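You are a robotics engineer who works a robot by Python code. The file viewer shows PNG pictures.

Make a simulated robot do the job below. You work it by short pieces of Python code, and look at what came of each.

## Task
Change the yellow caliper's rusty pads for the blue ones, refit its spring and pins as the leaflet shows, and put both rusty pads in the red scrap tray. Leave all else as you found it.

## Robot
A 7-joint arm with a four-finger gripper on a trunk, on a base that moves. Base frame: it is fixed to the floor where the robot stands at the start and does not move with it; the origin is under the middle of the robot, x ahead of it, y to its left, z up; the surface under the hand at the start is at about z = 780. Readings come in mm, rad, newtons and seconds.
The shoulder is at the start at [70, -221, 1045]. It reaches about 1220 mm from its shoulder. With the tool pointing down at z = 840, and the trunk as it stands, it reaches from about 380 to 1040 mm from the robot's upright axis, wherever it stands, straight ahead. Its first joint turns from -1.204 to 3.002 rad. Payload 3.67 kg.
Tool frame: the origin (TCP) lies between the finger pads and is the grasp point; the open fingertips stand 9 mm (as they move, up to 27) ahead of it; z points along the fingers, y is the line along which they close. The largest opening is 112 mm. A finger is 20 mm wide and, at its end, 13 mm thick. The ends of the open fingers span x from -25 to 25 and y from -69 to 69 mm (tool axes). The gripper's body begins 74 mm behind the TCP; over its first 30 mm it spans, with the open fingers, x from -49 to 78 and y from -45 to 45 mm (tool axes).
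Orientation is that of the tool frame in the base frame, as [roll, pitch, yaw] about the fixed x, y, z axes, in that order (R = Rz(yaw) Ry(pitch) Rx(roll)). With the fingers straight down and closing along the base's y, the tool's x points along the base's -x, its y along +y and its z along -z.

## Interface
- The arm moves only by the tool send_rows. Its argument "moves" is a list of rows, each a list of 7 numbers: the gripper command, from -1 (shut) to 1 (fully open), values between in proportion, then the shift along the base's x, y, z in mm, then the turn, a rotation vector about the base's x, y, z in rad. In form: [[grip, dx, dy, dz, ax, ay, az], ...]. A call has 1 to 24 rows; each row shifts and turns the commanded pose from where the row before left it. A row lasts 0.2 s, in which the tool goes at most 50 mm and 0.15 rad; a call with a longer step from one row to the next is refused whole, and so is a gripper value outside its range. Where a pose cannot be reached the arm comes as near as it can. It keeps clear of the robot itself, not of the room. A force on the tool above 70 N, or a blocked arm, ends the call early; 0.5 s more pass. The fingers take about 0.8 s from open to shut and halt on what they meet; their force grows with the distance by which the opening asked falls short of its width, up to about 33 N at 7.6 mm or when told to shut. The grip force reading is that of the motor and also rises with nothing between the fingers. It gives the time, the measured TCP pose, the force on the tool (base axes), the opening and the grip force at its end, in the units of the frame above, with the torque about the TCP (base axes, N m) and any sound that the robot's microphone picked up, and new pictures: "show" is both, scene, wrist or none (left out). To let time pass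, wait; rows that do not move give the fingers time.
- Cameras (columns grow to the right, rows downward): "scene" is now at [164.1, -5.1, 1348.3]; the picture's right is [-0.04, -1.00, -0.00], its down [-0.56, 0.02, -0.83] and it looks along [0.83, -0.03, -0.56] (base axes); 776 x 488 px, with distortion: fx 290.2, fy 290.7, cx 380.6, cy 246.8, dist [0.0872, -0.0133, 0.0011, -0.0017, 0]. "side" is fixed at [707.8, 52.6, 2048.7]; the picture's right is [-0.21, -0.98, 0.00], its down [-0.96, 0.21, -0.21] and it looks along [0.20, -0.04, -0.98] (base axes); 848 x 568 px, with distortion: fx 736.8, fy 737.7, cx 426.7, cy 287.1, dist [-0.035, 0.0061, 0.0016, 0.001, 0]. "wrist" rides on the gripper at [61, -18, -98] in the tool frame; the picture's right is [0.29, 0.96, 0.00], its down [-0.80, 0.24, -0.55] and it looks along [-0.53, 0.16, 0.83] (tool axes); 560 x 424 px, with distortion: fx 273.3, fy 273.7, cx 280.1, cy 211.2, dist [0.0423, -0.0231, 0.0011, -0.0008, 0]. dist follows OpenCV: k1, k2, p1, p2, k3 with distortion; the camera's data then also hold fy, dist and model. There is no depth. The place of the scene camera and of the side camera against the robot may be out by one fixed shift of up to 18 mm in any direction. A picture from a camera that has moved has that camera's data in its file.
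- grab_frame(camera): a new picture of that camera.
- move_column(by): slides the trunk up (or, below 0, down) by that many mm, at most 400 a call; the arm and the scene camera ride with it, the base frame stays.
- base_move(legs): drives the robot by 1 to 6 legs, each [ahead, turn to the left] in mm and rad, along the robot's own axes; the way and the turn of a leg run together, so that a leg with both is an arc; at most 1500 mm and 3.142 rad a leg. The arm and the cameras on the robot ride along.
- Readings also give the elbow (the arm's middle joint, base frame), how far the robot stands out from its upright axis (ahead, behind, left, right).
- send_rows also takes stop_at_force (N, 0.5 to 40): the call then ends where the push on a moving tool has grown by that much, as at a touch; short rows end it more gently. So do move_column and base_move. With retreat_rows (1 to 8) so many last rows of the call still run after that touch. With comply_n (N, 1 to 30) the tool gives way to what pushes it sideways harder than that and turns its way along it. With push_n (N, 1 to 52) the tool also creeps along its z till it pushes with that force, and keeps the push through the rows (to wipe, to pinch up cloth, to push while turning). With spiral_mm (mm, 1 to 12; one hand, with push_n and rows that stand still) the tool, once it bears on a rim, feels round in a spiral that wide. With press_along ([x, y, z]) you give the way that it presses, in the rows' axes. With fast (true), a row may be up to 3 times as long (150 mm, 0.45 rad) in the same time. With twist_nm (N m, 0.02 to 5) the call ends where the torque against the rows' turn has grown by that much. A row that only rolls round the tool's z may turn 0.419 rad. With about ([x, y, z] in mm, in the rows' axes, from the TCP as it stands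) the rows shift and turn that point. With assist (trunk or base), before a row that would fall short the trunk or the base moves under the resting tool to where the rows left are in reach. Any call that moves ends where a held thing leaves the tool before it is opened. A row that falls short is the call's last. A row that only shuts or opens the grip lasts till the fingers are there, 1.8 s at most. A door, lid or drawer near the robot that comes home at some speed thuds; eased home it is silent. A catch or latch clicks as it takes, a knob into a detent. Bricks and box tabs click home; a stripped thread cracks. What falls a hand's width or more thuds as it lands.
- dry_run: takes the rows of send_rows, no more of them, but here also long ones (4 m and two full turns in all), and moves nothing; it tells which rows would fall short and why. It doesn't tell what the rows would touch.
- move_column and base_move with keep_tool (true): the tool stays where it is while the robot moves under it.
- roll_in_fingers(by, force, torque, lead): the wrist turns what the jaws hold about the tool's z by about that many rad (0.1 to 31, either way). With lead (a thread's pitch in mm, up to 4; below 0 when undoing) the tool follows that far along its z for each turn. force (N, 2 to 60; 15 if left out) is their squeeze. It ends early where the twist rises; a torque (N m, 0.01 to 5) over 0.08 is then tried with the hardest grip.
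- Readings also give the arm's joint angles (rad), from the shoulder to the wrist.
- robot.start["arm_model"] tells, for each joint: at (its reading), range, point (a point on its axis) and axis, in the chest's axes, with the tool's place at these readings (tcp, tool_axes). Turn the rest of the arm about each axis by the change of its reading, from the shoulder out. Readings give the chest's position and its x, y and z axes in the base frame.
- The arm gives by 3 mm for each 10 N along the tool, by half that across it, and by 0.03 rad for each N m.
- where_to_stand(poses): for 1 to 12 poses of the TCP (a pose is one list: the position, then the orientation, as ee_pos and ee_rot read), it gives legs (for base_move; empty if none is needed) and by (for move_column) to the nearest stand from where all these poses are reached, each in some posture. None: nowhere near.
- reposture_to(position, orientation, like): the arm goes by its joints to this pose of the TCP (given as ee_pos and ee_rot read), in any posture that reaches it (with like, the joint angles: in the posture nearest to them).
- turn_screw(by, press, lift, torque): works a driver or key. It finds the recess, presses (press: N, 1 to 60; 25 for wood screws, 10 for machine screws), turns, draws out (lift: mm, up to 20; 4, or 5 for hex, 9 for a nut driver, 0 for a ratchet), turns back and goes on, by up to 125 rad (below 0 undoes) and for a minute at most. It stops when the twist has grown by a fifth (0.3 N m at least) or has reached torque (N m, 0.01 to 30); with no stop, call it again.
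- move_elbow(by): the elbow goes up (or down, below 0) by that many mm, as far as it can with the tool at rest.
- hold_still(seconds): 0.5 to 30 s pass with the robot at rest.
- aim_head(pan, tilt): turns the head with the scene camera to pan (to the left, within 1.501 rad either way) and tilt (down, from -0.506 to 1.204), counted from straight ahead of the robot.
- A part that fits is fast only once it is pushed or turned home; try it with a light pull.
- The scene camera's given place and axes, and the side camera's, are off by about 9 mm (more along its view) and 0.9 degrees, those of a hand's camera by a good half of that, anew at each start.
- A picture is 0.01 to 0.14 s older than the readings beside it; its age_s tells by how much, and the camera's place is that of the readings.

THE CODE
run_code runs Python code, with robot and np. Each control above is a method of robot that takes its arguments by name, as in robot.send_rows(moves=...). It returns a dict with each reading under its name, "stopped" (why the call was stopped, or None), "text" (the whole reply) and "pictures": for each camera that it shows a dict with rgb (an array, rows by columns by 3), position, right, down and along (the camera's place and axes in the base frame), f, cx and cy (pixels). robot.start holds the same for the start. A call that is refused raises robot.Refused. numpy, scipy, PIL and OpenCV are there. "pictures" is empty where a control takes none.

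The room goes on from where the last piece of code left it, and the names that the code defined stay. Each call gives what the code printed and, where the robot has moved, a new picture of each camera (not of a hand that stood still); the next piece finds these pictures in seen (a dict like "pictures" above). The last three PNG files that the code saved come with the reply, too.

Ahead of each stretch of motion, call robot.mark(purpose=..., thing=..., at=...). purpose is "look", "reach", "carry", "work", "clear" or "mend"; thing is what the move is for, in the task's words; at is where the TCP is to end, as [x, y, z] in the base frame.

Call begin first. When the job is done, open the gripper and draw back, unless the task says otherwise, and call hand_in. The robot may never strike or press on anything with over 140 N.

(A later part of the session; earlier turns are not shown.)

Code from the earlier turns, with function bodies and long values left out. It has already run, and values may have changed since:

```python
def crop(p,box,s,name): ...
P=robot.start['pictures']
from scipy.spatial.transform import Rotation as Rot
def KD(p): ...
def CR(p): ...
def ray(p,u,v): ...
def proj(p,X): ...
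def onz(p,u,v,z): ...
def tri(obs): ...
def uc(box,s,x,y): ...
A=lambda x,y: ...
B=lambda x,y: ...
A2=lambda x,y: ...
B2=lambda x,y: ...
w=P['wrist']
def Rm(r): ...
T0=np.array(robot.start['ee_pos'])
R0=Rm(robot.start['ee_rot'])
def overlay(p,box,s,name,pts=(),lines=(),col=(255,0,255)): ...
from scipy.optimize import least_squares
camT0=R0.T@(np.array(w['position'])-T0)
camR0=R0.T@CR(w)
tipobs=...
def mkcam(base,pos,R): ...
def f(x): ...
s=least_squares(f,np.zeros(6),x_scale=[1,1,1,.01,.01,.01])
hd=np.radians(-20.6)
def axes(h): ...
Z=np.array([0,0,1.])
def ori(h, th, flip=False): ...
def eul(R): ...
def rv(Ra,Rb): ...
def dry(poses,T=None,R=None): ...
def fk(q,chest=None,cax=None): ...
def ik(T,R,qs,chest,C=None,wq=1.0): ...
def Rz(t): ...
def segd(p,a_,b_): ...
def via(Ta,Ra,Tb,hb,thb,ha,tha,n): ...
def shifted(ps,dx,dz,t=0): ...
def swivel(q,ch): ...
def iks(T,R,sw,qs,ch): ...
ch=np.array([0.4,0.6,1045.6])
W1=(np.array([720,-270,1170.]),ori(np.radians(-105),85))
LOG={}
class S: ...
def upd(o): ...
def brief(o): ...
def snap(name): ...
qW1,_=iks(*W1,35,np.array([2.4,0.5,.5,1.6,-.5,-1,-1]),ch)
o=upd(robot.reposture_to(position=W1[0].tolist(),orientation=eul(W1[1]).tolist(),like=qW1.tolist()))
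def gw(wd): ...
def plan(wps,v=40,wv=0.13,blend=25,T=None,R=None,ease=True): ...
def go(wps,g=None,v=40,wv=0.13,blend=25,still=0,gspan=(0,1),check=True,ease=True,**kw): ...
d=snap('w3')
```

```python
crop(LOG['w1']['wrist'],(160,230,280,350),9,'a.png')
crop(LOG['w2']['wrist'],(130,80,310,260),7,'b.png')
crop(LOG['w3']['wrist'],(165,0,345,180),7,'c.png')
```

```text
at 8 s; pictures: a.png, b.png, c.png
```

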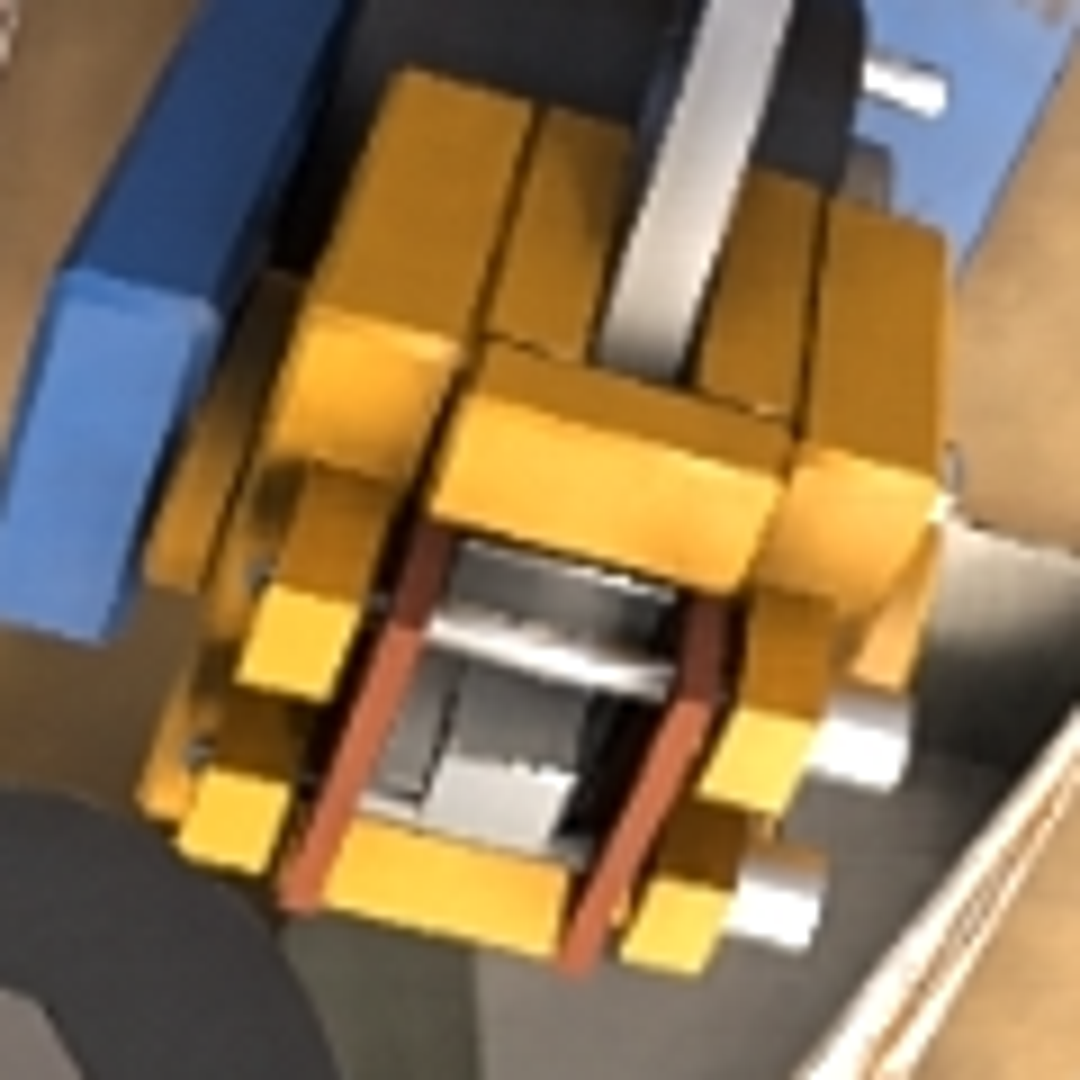

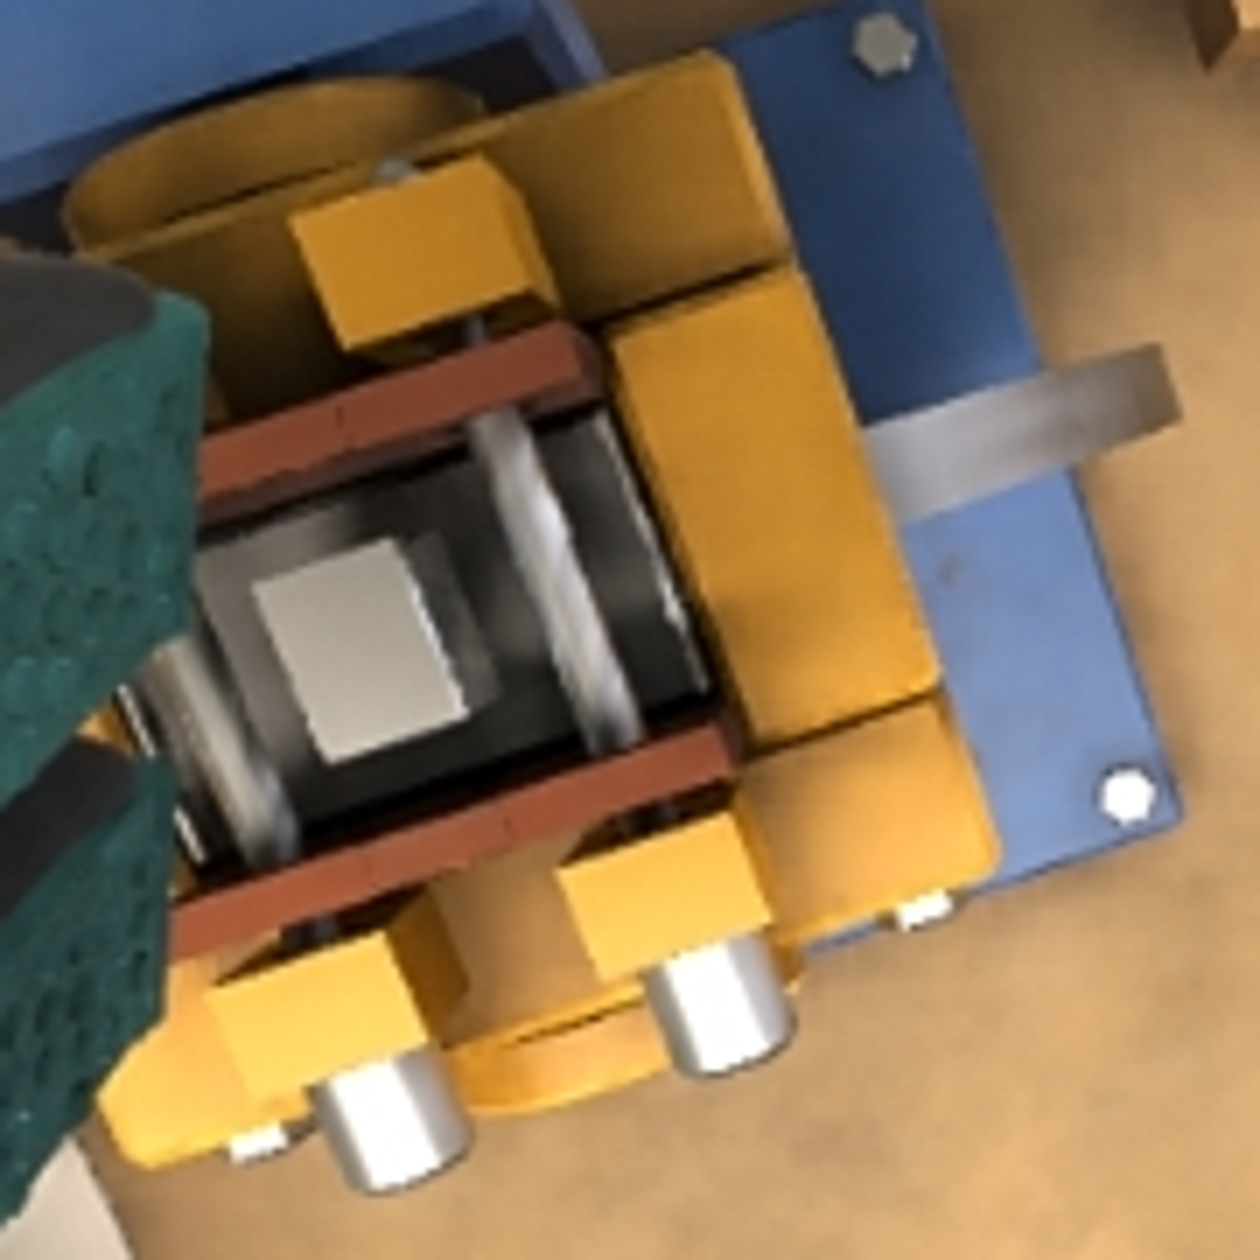

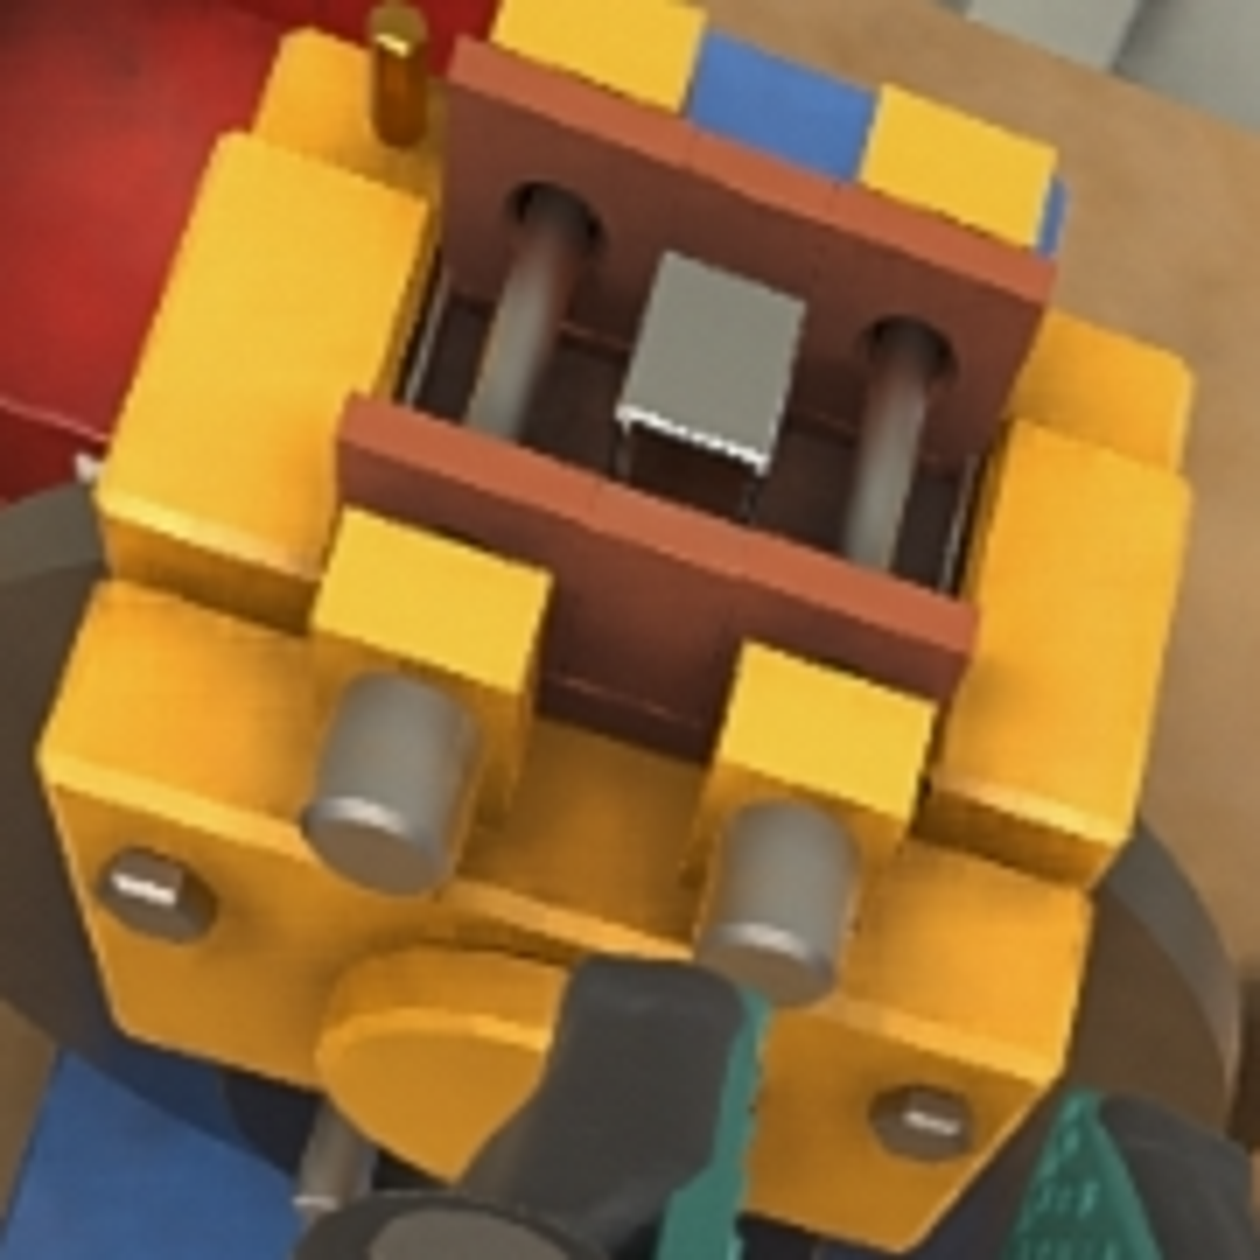

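```python
def blob(p,uv,r=4,dark=True):
    g=p['rgb'].astype(float)[...,0 if dark else 0];u,v=uv
    for _ in range(4):
        x0,y0=int(round(u)),int(round(v));yy,xx=np.mgrid[y0-r:y0+r+1,x0-r:x0+r+1];pa=g[yy,xx]
        bg=np.median(np.r_[pa[0],pa[-1],pa[:,0],pa[:,-1]]);w_=(bg-pa) if dark else (pa-bg)
        w_=np.clip(w_-.25*w_.max(),0,.5*w_.max());u,v=(w_*xx).sum()/w_.sum(),(w_*yy).sum()/w_.sum()
    return u,v
OBS=[]
def add(view,cam,box,s,d):
    for k,xy in d.items(): OBS.append((view,cam,k,np.array(uc(box,s,*xy))))
add('w3','wrist',(165,0),7,dict(FLbl=(345,511),FLbr=(552,576),FLfr=(520,693),FLfl=(311,625),FRbl=(743,643),FRbr=(935,710),FRfr=(910,823),FRfl=(713,757),BLbr=(706,12),BRbl=(883,86),BRbr=(1058,151),kbl=(668,252),kbr=(805,301),kfr=(767,466),kfl=(620,412),pfbl=(352,395),pffl=(339,435),pfbr=(977,612),pffr=(969,655),pbbl=(459,37),pbfl=(448,78),pbbr=(1058,262),pbfr=(1048,303)))
add('w2','wrist',(130,80),7,dict(FLbl=(210,992),FLbr=(384,930),FLfr=(429,1040),FLfl=(255,1103),FRbl=(557,870),FRbr=(727,811),FRfr=(773,922),FRfl=(604,982),BRbl=(292,216),BRbr=(480,155),BRfr=(530,285),BRfl=(342,351),kbl=(250,585),kbr=(392,537),kfr=(468,713),kfl=(330,763),pfbr=(716,722),pffr=(733,769),pbbr=(565,320),pbfr=(586,373)))
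add('w1','wrist',(160,230),9,dict(FRbr=(735,708),FRfr=(815,721),FRfl=(779,813),FRbl=(699,795),FLbr=(655,876),FLfr=(731,892),FLfl=(701,976),FLbl=(620,958),BRbr=(270,585),BRfr=(361,603),BRfl=(327,700),BRbl=(235,680),BLbr=(205,766),BLfr=(290,785),BLfl=(262,873),BLbl=(176,853),kbr=(452,755),kfr=(578,775),kfl=(545,852),kbl=(420,828),pfbl=(555,968),pffl=(590,976),pbbl=(278,904),pbfl=(316,912)))
add('start','side',(400,300),6,dict(FLbl=(421,512),FLbr=(501,522),FLfr=(494,577),FLfl=(414,566),FRbl=(578,535),FRbr=(658,546),FRfr=(651,599),FRfl=(571,588),BLbl=(459,236),BLbr=(537,247),BLfr=(531,302),BLfl=(452,290),BRbl=(613,257),BRbr=(692,268),BRfr=(686,322),BRfl=(606,311)))
def addb(view,cam,d,s=2.5,r=4):
    for k,xy in d.items(): OBS.append((view,cam,k,np.array(blob(LOG[view][cam],uc((0,0),s,*xy),r,dark=k[0]=='h'))))
addb('start','wrist',dict(h2=(877,629),h1=(908,649)),r=3)
addb('w1','wrist',dict(h2=(576,233),h1=(555,304),bBR=(520,415),bFR=(730,491)),r=5)
addb('w2','wrist',dict(h2=(873,134),h1=(796,160),bBR=(640,215),bFR=(727,484)),r=6)
addb('w3','wrist',dict(h2=(971,404),h1=(908,385),bFL=(401,534)),r=6)
addb('start','side',dict(h1=(592,350.6),h2=(618.8,354.4),bBR=(537.6,342.8),bFR=(526,440.8),bFL=(421.3,425)),s=1,r=5)
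add('start','scene',(335,180),8,dict(bFL=(120,890),bFR=(636,1022),pffl=(355,185),pffr=(552,213),pbbl=(398,131),pbbr=(585,156)))
add('start','scene',(440,240),7,dict(h1=(139,205),h2=(258,230)))
def camof(view,cam,c=None):
    c=CAL if c is None else c
    d=LOG[view] if isinstance(view,str) else view;p=d[cam]
    if cam=='wrist':
        Rt=CR(p)@camR0.T
        return mkcam(p,np.array(p['position'])+Rt@c[0:3],Rt@Rot.from_rotvec(c[3:6]).as_matrix()@camR0)
    i=6 if cam=='side' else 12
    return mkcam(p,np.array(p['position'])+c[i:i+3],Rot.from_rotvec(c[i+3:i+6]).as_matrix()@CR(p))
def lugpt(k,m):
    x,y,z,h,s1,s2,t1,t2=m;a,l=axes(h)
    s={'Ff':-s2,'Fb':-s1,'Bf':s1,'Bb':s2}[k[0]+k[2]];t={'Ll':t2,'Lr':t1,'Rl':-t1,'Rr':-t2}[k[1]+k[3]]
    return np.array([x,y,z])+a*s+l*t
CAL=np.zeros(18);CAL[:6]=s.x if hasattr(s,'x') else 0
def bundle():
    global CAL,M,PT
    free=sorted({k for _,_,k,_ in OBS if k[0] not in 'FB'})
    X0=[tri([(camof(v,c),*uv) for v,c,k,uv in OBS if k==n])[0] for n in free]
    x0=np.r_[CAL,[785,-58,1045,hd,25,37,9,27],np.ravel(X0)]
    def f(x):
        cams={(v,c):camof(v,c,x[:18]) for v,c in {(o[0],o[1]) for o in OBS}};r=[]
        for v,c,k,uv in OBS:
            X=lugpt(k,x[18:26]) if k[0] in 'FB' else x[26+3*free.index(k):][:3]
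            r.append((proj(cams[v,c],X)[0]-uv)/(0.15 if k[0] in 'hb' and c!='scene' else 0.3))
        cc=mkcam(w,camT0+x[:3],Rot.from_rotvec(x[3:6]).as_matrix()@camR0)
        r+=[(proj(cc,X)[0]-np.array(uc((0,0),2.5,*uv)))/2 for X,uv in tipobs]
        return np.r_[np.ravel(r),x[:18]/np.r_[[5]*3,[.008]*3,[14]*3,[.015]*3,[14]*3,[.015]*3]]
    so=least_squares(f,x0,x_scale='jac',loss='soft_l1');x=so.x
    sg=np.sqrt(np.diag(np.linalg.inv(so.jac.T@so.jac)))
    CAL=x[:18];M=x[18:26];PT={n:x[26+3*i:][:3] for i,n in enumerate(free)}
    print('rms',np.sqrt((so.fun**2).mean()))
    for i in (0,6,12): print(CAL[i:i+3],np.degrees(CAL[i+3:i+6]),sg[i:i+3],np.degrees(sg[i+3:i+6]))
    print(M,np.degrees(M[3]),sg[18:26])
    for o_,r in zip(OBS,so.fun[:2*len(OBS)].reshape(-1,2)):
        if np.abs(r).max()>2.5: print(o_[:3],r)
    print('tips',so.fun[2*len(OBS):][:16]*2)
bundle()
hd=M[3];a,l=axes(hd);C0=M[:3].copy()
def loc(X): return np.array([a,l,Z])@(np.array(X)-C0)
def W(s,t,h): return C0+a*s+l*t+Z*h
for k,v in PT.items(): print(k,v,loc(v))
```

```text
rms 0.9160758670949073
[ 4.18 -2.94 -0.92] [-0.04  0.29 -0.41] [0.38 0.4  0.45] [0.07 0.03 0.05]
[ 2.08 11.49  0.52] [-0.16  0.08  0.22] [1.56 1.37 2.58] [0.08 0.08 0.09]
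[  6.02   9.65 -13.07] [-0.69  0.84  0.65] [5.7  4.5  4.99] [0.18 0.53 0.36]
[ 790.12  -48.16 1032.65   -0.36   26.08   38.17    8.91   27.11] -20.551866112443857 [0.31 0.25 0.36 0.   0.09 0.1  0.07 0.09]
('w2', 'wrist', 'FLbl') [-3.12  0.08]
('w1', 'wrist', 'FRbr') [ 2.66 -1.54]
('w1', 'wrist', 'FRfr') [4.18 1.79]
('w1', 'wrist', 'FLfr') [3.59 1.09]
tips [ 0.13 -5.36 -0.45 -4.21 -0.21 -3.8  -1.9  -2.71 -0.25 -3.51 -0.87 -2.32  0.03 -3.11 -1.12 -1.89]
bBR [ 836.65 -161.24  794.24] [  83.26  -89.56 -238.41]
bFL [742.84  62.53 795.6 ] [ -83.13   87.04 -237.05]
bFR [ 681.01 -102.36  796.14] [ -83.14  -89.05 -236.51]
h1 [ 802.19 -243.11  818.5 ] [  79.74 -178.31 -214.16]
h2 [ 786.38 -285.35  818.66] [  79.76 -223.41 -214.  ]
kbl [ 800.43  -44.99 1035.22] [8.54 6.58 2.56]
kbr [ 795.83  -57.64 1035.03] [ 8.68 -6.88  2.38]
kfl [ 783.97  -38.61 1034.61] [-9.11  6.78  1.96]
kfr [ 779.43  -51.68 1033.82] [-8.77 -7.05  1.17]
pbbl [ 821.57  -28.62 1035.05] [22.58 29.33  2.4 ]
pbbr [ 800.4   -83.18 1036.16] [ 21.92 -29.18   3.51]
pbfl [ 816.59  -27.08 1035.49] [17.39 29.02  2.83]
pbfr [ 795.81  -81.43 1036.25] [ 17.01 -29.16   3.6 ]
pfbl [ 783.92  -15.03 1035.4 ] [-17.44  28.84   2.75]
pfbr [ 763.99  -69.16 1035.13] [-17.09 -28.84   2.48]
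pffl [ 779.43  -13.52 1035.97] [-22.18  28.68   3.32]
pffr [ 759.41  -67.55 1035.59] [-21.95 -28.94   2.94]
at 8 s; pictures: none, as the robot has not moved
```

```python
def onplane(p,uv,X0,n):
    o,d=ray(p,*uv);return o+d*((X0-o)@n)/(d@n)
c3=camof('w3','wrist');c2=camof('w2','wrist');c1=camof('w1','wrist');cs=camof('start','side')
U3=lambda x,y:uc((165,0),7,x,y);U2=lambda x,y:uc((130,80),7,x,y);U1=lambda x,y:uc((160,230),9,x,y)
print('rear pad holes',loc(onplane(c3,U3(553,220),W(17.2,0,0),a)),loc(onplane(c3,U3(908,352),W(17.2,0,0),a)), loc(onplane(c3,U3(505,203),W(17.2,0,0),a)),loc(onplane(c3,U3(602,238),W(17.2,0,0),a)))
for n,obs in dict(headL=[(c3,*U3(372,848)),(c2,*U2(408,1160)),(c1,*U1(818,900))],headR=[(c3,*U3(765,968)),(c2,*U2(732,1042)),(c1,*U1(903,742))],bodyFR=[(c3,*U3(1062,1072)),(c2,*U2(1000,862)),(c1,*U1(945,478))],bridgeFRin=[(c3,*U3(940,775)),(c2,*U2(762,748)),(c1,*U1(735,590))],bridgeBRin=[(c3,*U3(1020,420)),(c2,*U2(612,338)),(c1,*U1(430,515))],knobbaseFR=[(c2,*U2(500,695)),(c1,*U1(590,700))],wingBR=[(c3,*U3(975,455)),(c2,*U2(603,412)),(c1,*U1(462,545))],lugbaseFLfr=[(c3,*U3(505,828)),(c2,*U2(470,1000))]).items():
    X,e=tri(obs);print(n,loc(X),e)
def circ(c,u,v,r,n=24): return np.array([c+r*(u*np.cos(t)+v*np.sin(t)) for t in np.linspace(0,2*np.pi,n+1)])
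def rect(s0,s1,t0,t1,h): return np.array([W(s0,t0,h),W(s1,t0,h),W(s1,t1,h),W(s0,t1,h),W(s0,t0,h)])
HP=-9
def model():
    L=[rect(*ss,*tt,0) for ss in((-38,-26),(26,38)) for tt in((9,27),(-27,-9))]
    for t in(-18,18):
        L+=[circ(W(s_,t,HP),l,Z,6) for s_ in(-38,-52)]+[circ(W(s_,t,HP),l,Z,2.5) for s_ in(17,40)]
    return L
def fing(d,wd,zt=27):
    return [np.array([d['T']+d['R']@np.array(v) for v in [(x0,y,0),(x0,y,zt),(x1,y,zt),(x1,y,0)]]) for y in(-wd/2,wd/2) for x0,x1 in((5,25),(-25,-5))]
overlay(c3,(185,0,385,260),5,'a.png',lines=model()+fing(LOG['w3'],20.9))
overlay(c2,(130,80,310,260),6,'b.png',lines=model())
overlay(camof('w3','side'),(450,380,550,490),10,'c.png',lines=model()+fing(LOG['w3'],20.9))
```

```text
rear pad holes [17.2  18.37 -7.58] [ 17.2  -17.92  -7.55] [17.2  23.07 -7.68] [17.2  13.51 -7.54]
headL [-51.66  18.47  -9.61] [0.4, 0.5, 0.8]
headR [-51.52 -17.92  -9.08] [0.2, 0.8, 0.8]
bodyFR [-44.88 -51.96 -24.73] [0.5, 0.5, 0.6]
bridgeFRin [-22.3  -31.25 -15.05] [0.2, 0.5, 0.4]
bridgeBRin [ 21.14 -31.44 -14.32] [0.4, 0.0, 0.4]
knobbaseFR [ -8.64  -8.19 -11.3 ] [0.1, 0.1]
wingBR [ 15.16 -27.71 -14.41] [0.3, 0.5, 0.8]
lugbaseFLfr [-39.09   8.85 -20.23] [0.2, 0.2]
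at 8 s; pictures: a.png, b.png, c.png
```

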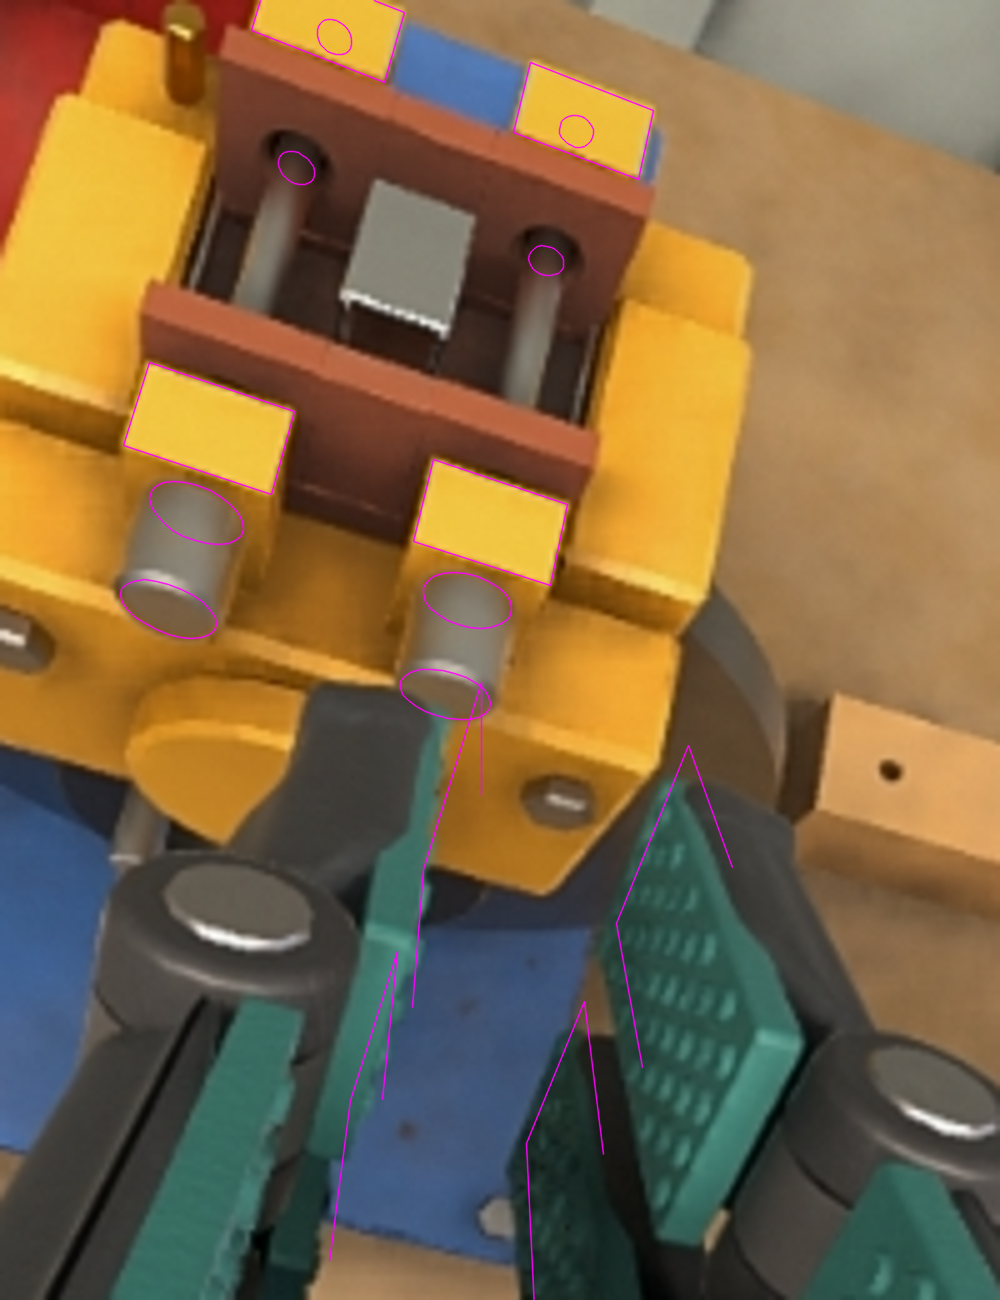

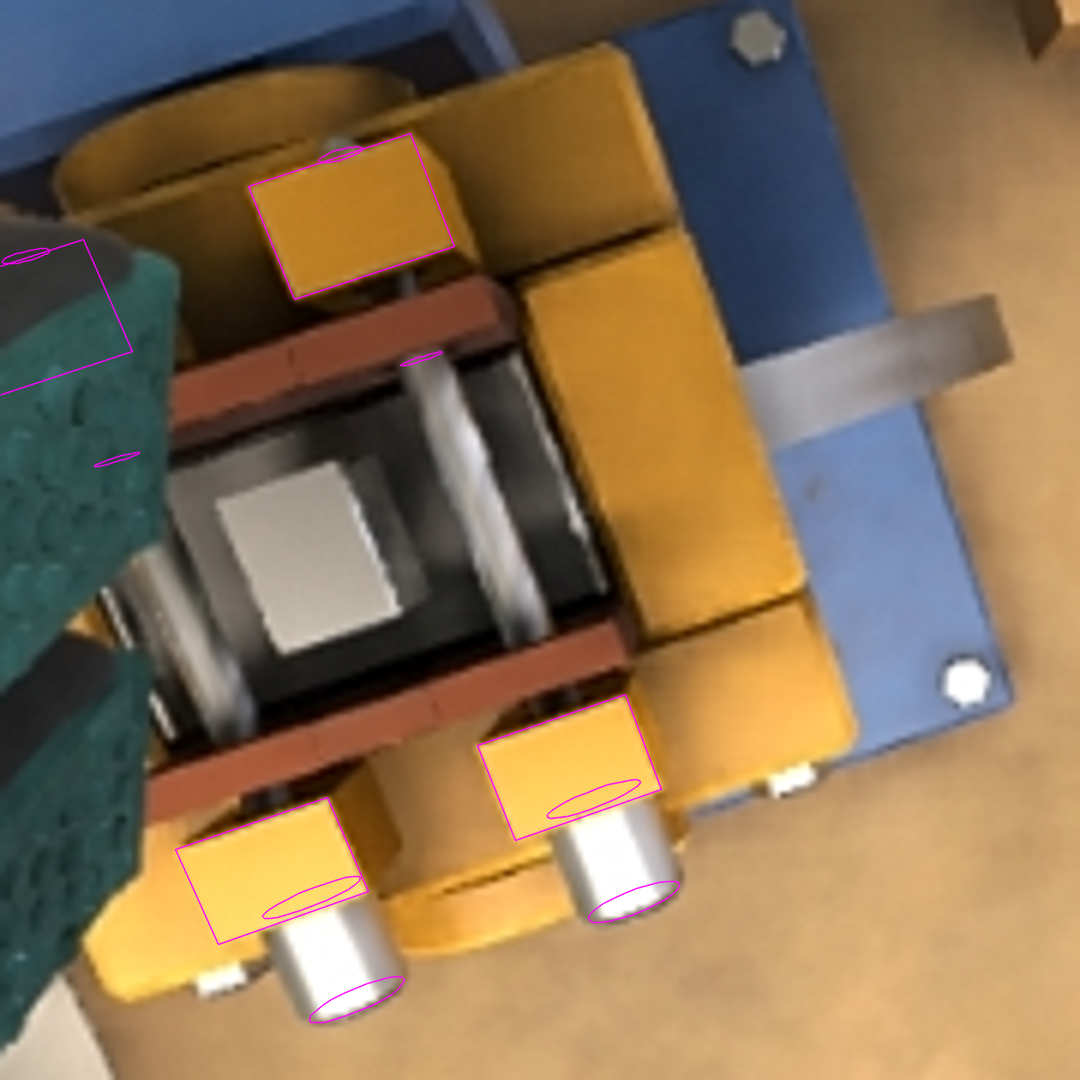

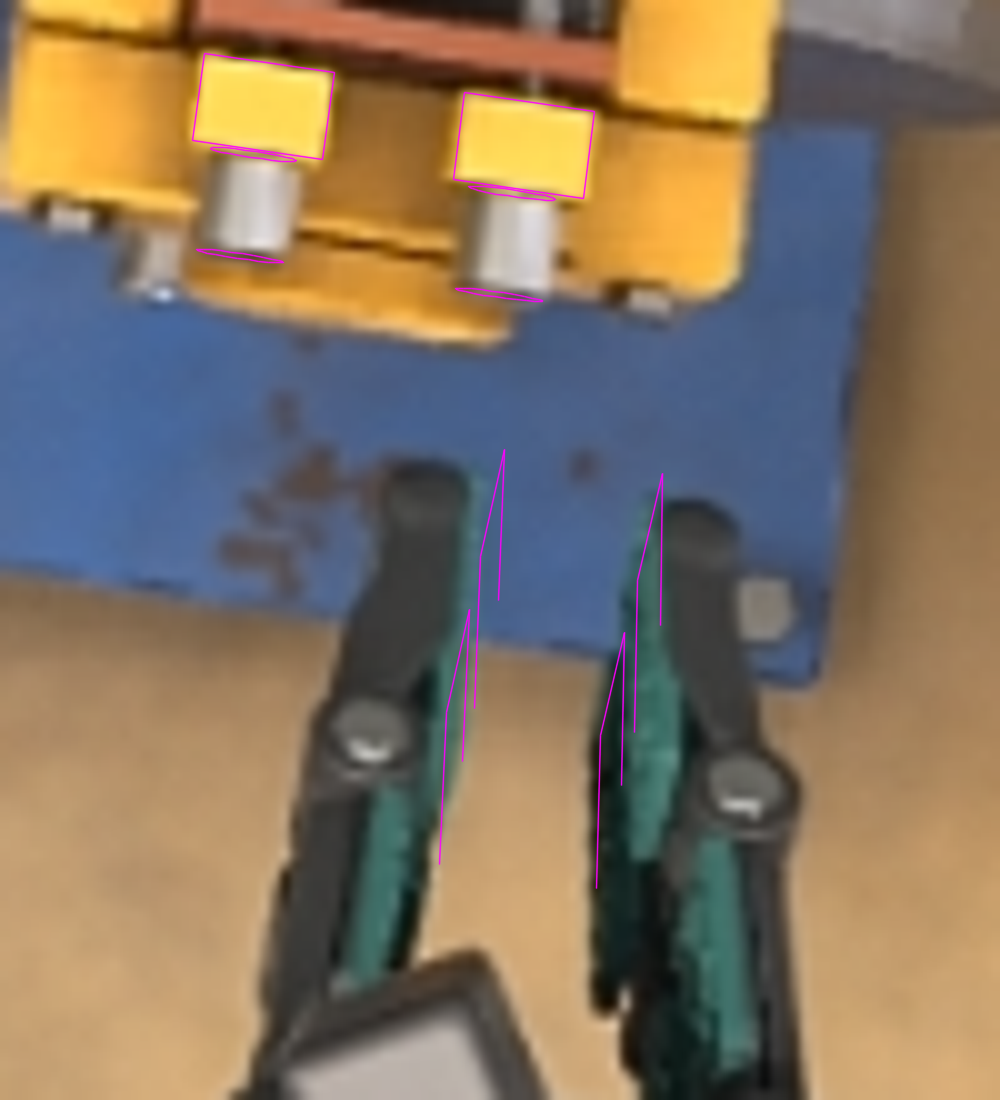

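```python
def toolof(d):
    p=d['wrist'];Rt=CR(p)@camR0.T;U,_,Vt=np.linalg.svd(Rt);Rt=U@Vt;return np.array(p['position'])-Rt@camT0,Rt
for n in('w1','w2','w3'):
    T,R=toolof(LOG[n]);print(n,T-LOG[n]['T'],np.degrees(rv(LOG[n]['R'],R)), LOG[n]['R'].T@(LOG[n]['wrist']['position']-LOG[n]['T']))
o=robot.grab_frame(camera='wrist');print(o.keys(),o['text'],o['pictures']['wrist']['position'],LOG['w3']['wrist']['position'],seen['wrist']['position'])
d=LOG['w3'];cs3=camof('w3','side')
for u1,u2 in [((448,712),(483,472)),((672,785),(645,500))]:
    X,e=tri([(c3,*uc((185,0),5,*u1)),(cs3,*uc((450,380),10,*u2))]);print(d['R'].T@(X-d['T']),e)
crop(o['pictures']['wrist'],(225,125,365,305),7,'a.png')
```

```text
w1 [-1.49 -0.25  1.44] [-0.12  0.12 -0.08] [ 61.5  -16.54 -97.81]
w2 [-0.6   0.43 -0.39] [ 0.06  0.12 -0.21] [ 60.43 -17.64 -96.05]
w3 [-1.49  3.05  0.96] [ 0.15  0.02 -0.11] [ 60.17 -19.96 -98.7 ]
dict_keys(['stopped', 'text', 'taken', 'pictures']) taken [ 654.6   -4.7 1180.7] [ 654.6   -4.7 1180.7] [ 654.6   -4.7 1180.7]
[ 21.88 -12.7   25.54] [0.0, 0.0]
[21.73  9.26 24.76] [0.6, 0.6]
at 8 s; pictures: a.png
```

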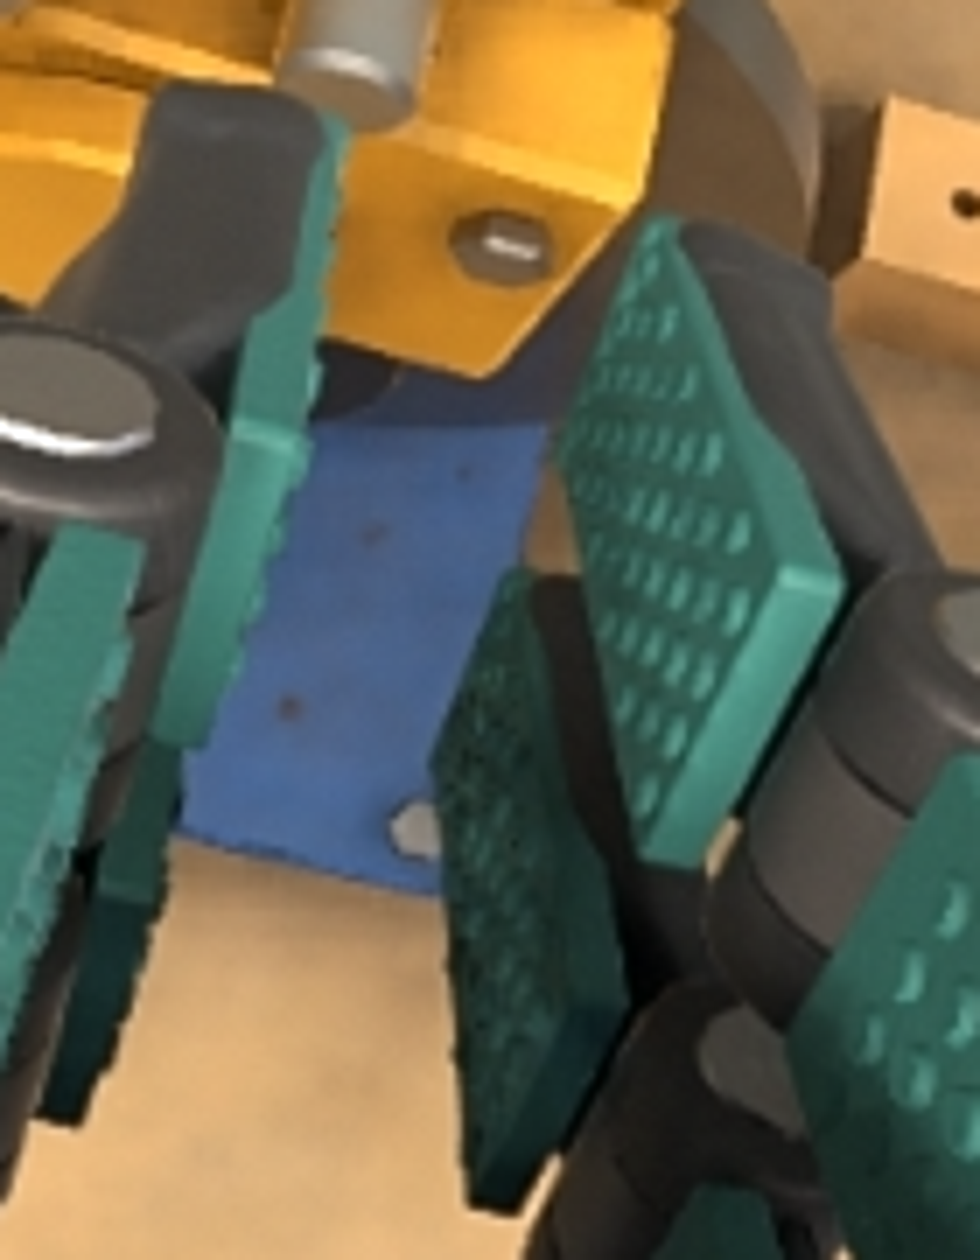

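```python
camT0=np.array([61,-18,-98.])
U_,_,Vt_=np.linalg.svd(sum(LOG[n]['R'].T@CR(LOG[n]['wrist']) for n in('start','w1','w2','w3')));camRm=U_@Vt_
print(np.degrees(rv(camR0,camRm)));
al=-camT0/np.linalg.norm(camT0);print(np.round(camRm,4).tolist())
def sync(name):
    d=snap(name);d['T'],d['R']=toolof(d);print('   true-cmd',d['T']-S.Tc,np.degrees(rv(S.Rc,d['R'])),' read-true',S.T-d['T']);S.Tc,S.Rc=d['T'].copy(),d['R'].copy();return d
for n in('start','w1','w2','w3'): LOG[n]['T'],LOG[n]['R']=toolof(LOG[n])
S.Tc,S.Rc=LOG['w3']['T'].copy(),LOG['w3']['R'].copy()
TH=43;RP=ori(hd,TH);KC=np.array([24,0,26.5])
def pinpose(t,s=-39.8,h=HP): return W(s,t,h)-RP@KC
print(pinpose(-18))
robot.mark(purpose='reach',thing='right pin of the caliper',at=pinpose(-18).tolist())
go([(pinpose(-18,-50,HP+9),RP)],v=20)
d=sync('w4');c=camof(d,'wrist')
print(loc(d['T']+d['R']@KC))
overlay(c,(165,0,385,220),5,'a.png',lines=model()+fing(d,20.9,26))
```

```text
[-0.05 -0.01  0.1 ]
[[0.2882, -0.7974, -0.5301], [0.9576, 0.2402, 0.1592], [0.0004, -0.5535, 0.8328]]
[ 713.06  -38.49 1024.17]
t 8.8 pos [703.9, -36.6, 1033.4] rot [3.139, -0.825, -0.358] F [-0.2, 0.3, -0.1] Tq [-0.01, 0.01, 0.0] w 20.9 gf 0.0 q [2.714, 0.091, 0.62, 2.114, -1.613, -0.867, -1.056] stop None []
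   err [ 0.39 -1.69  0.23] [-0.19 -0.22 -0.07]
   true-cmd [-0.23 -1.63  0.9 ] [-0.08 -0.23 -0.21]  read-true [ 0.62 -0.06 -0.68]
[-49.64 -19.74   1.05]
at 9 s; pictures: scene, wrist, side, a.png
```

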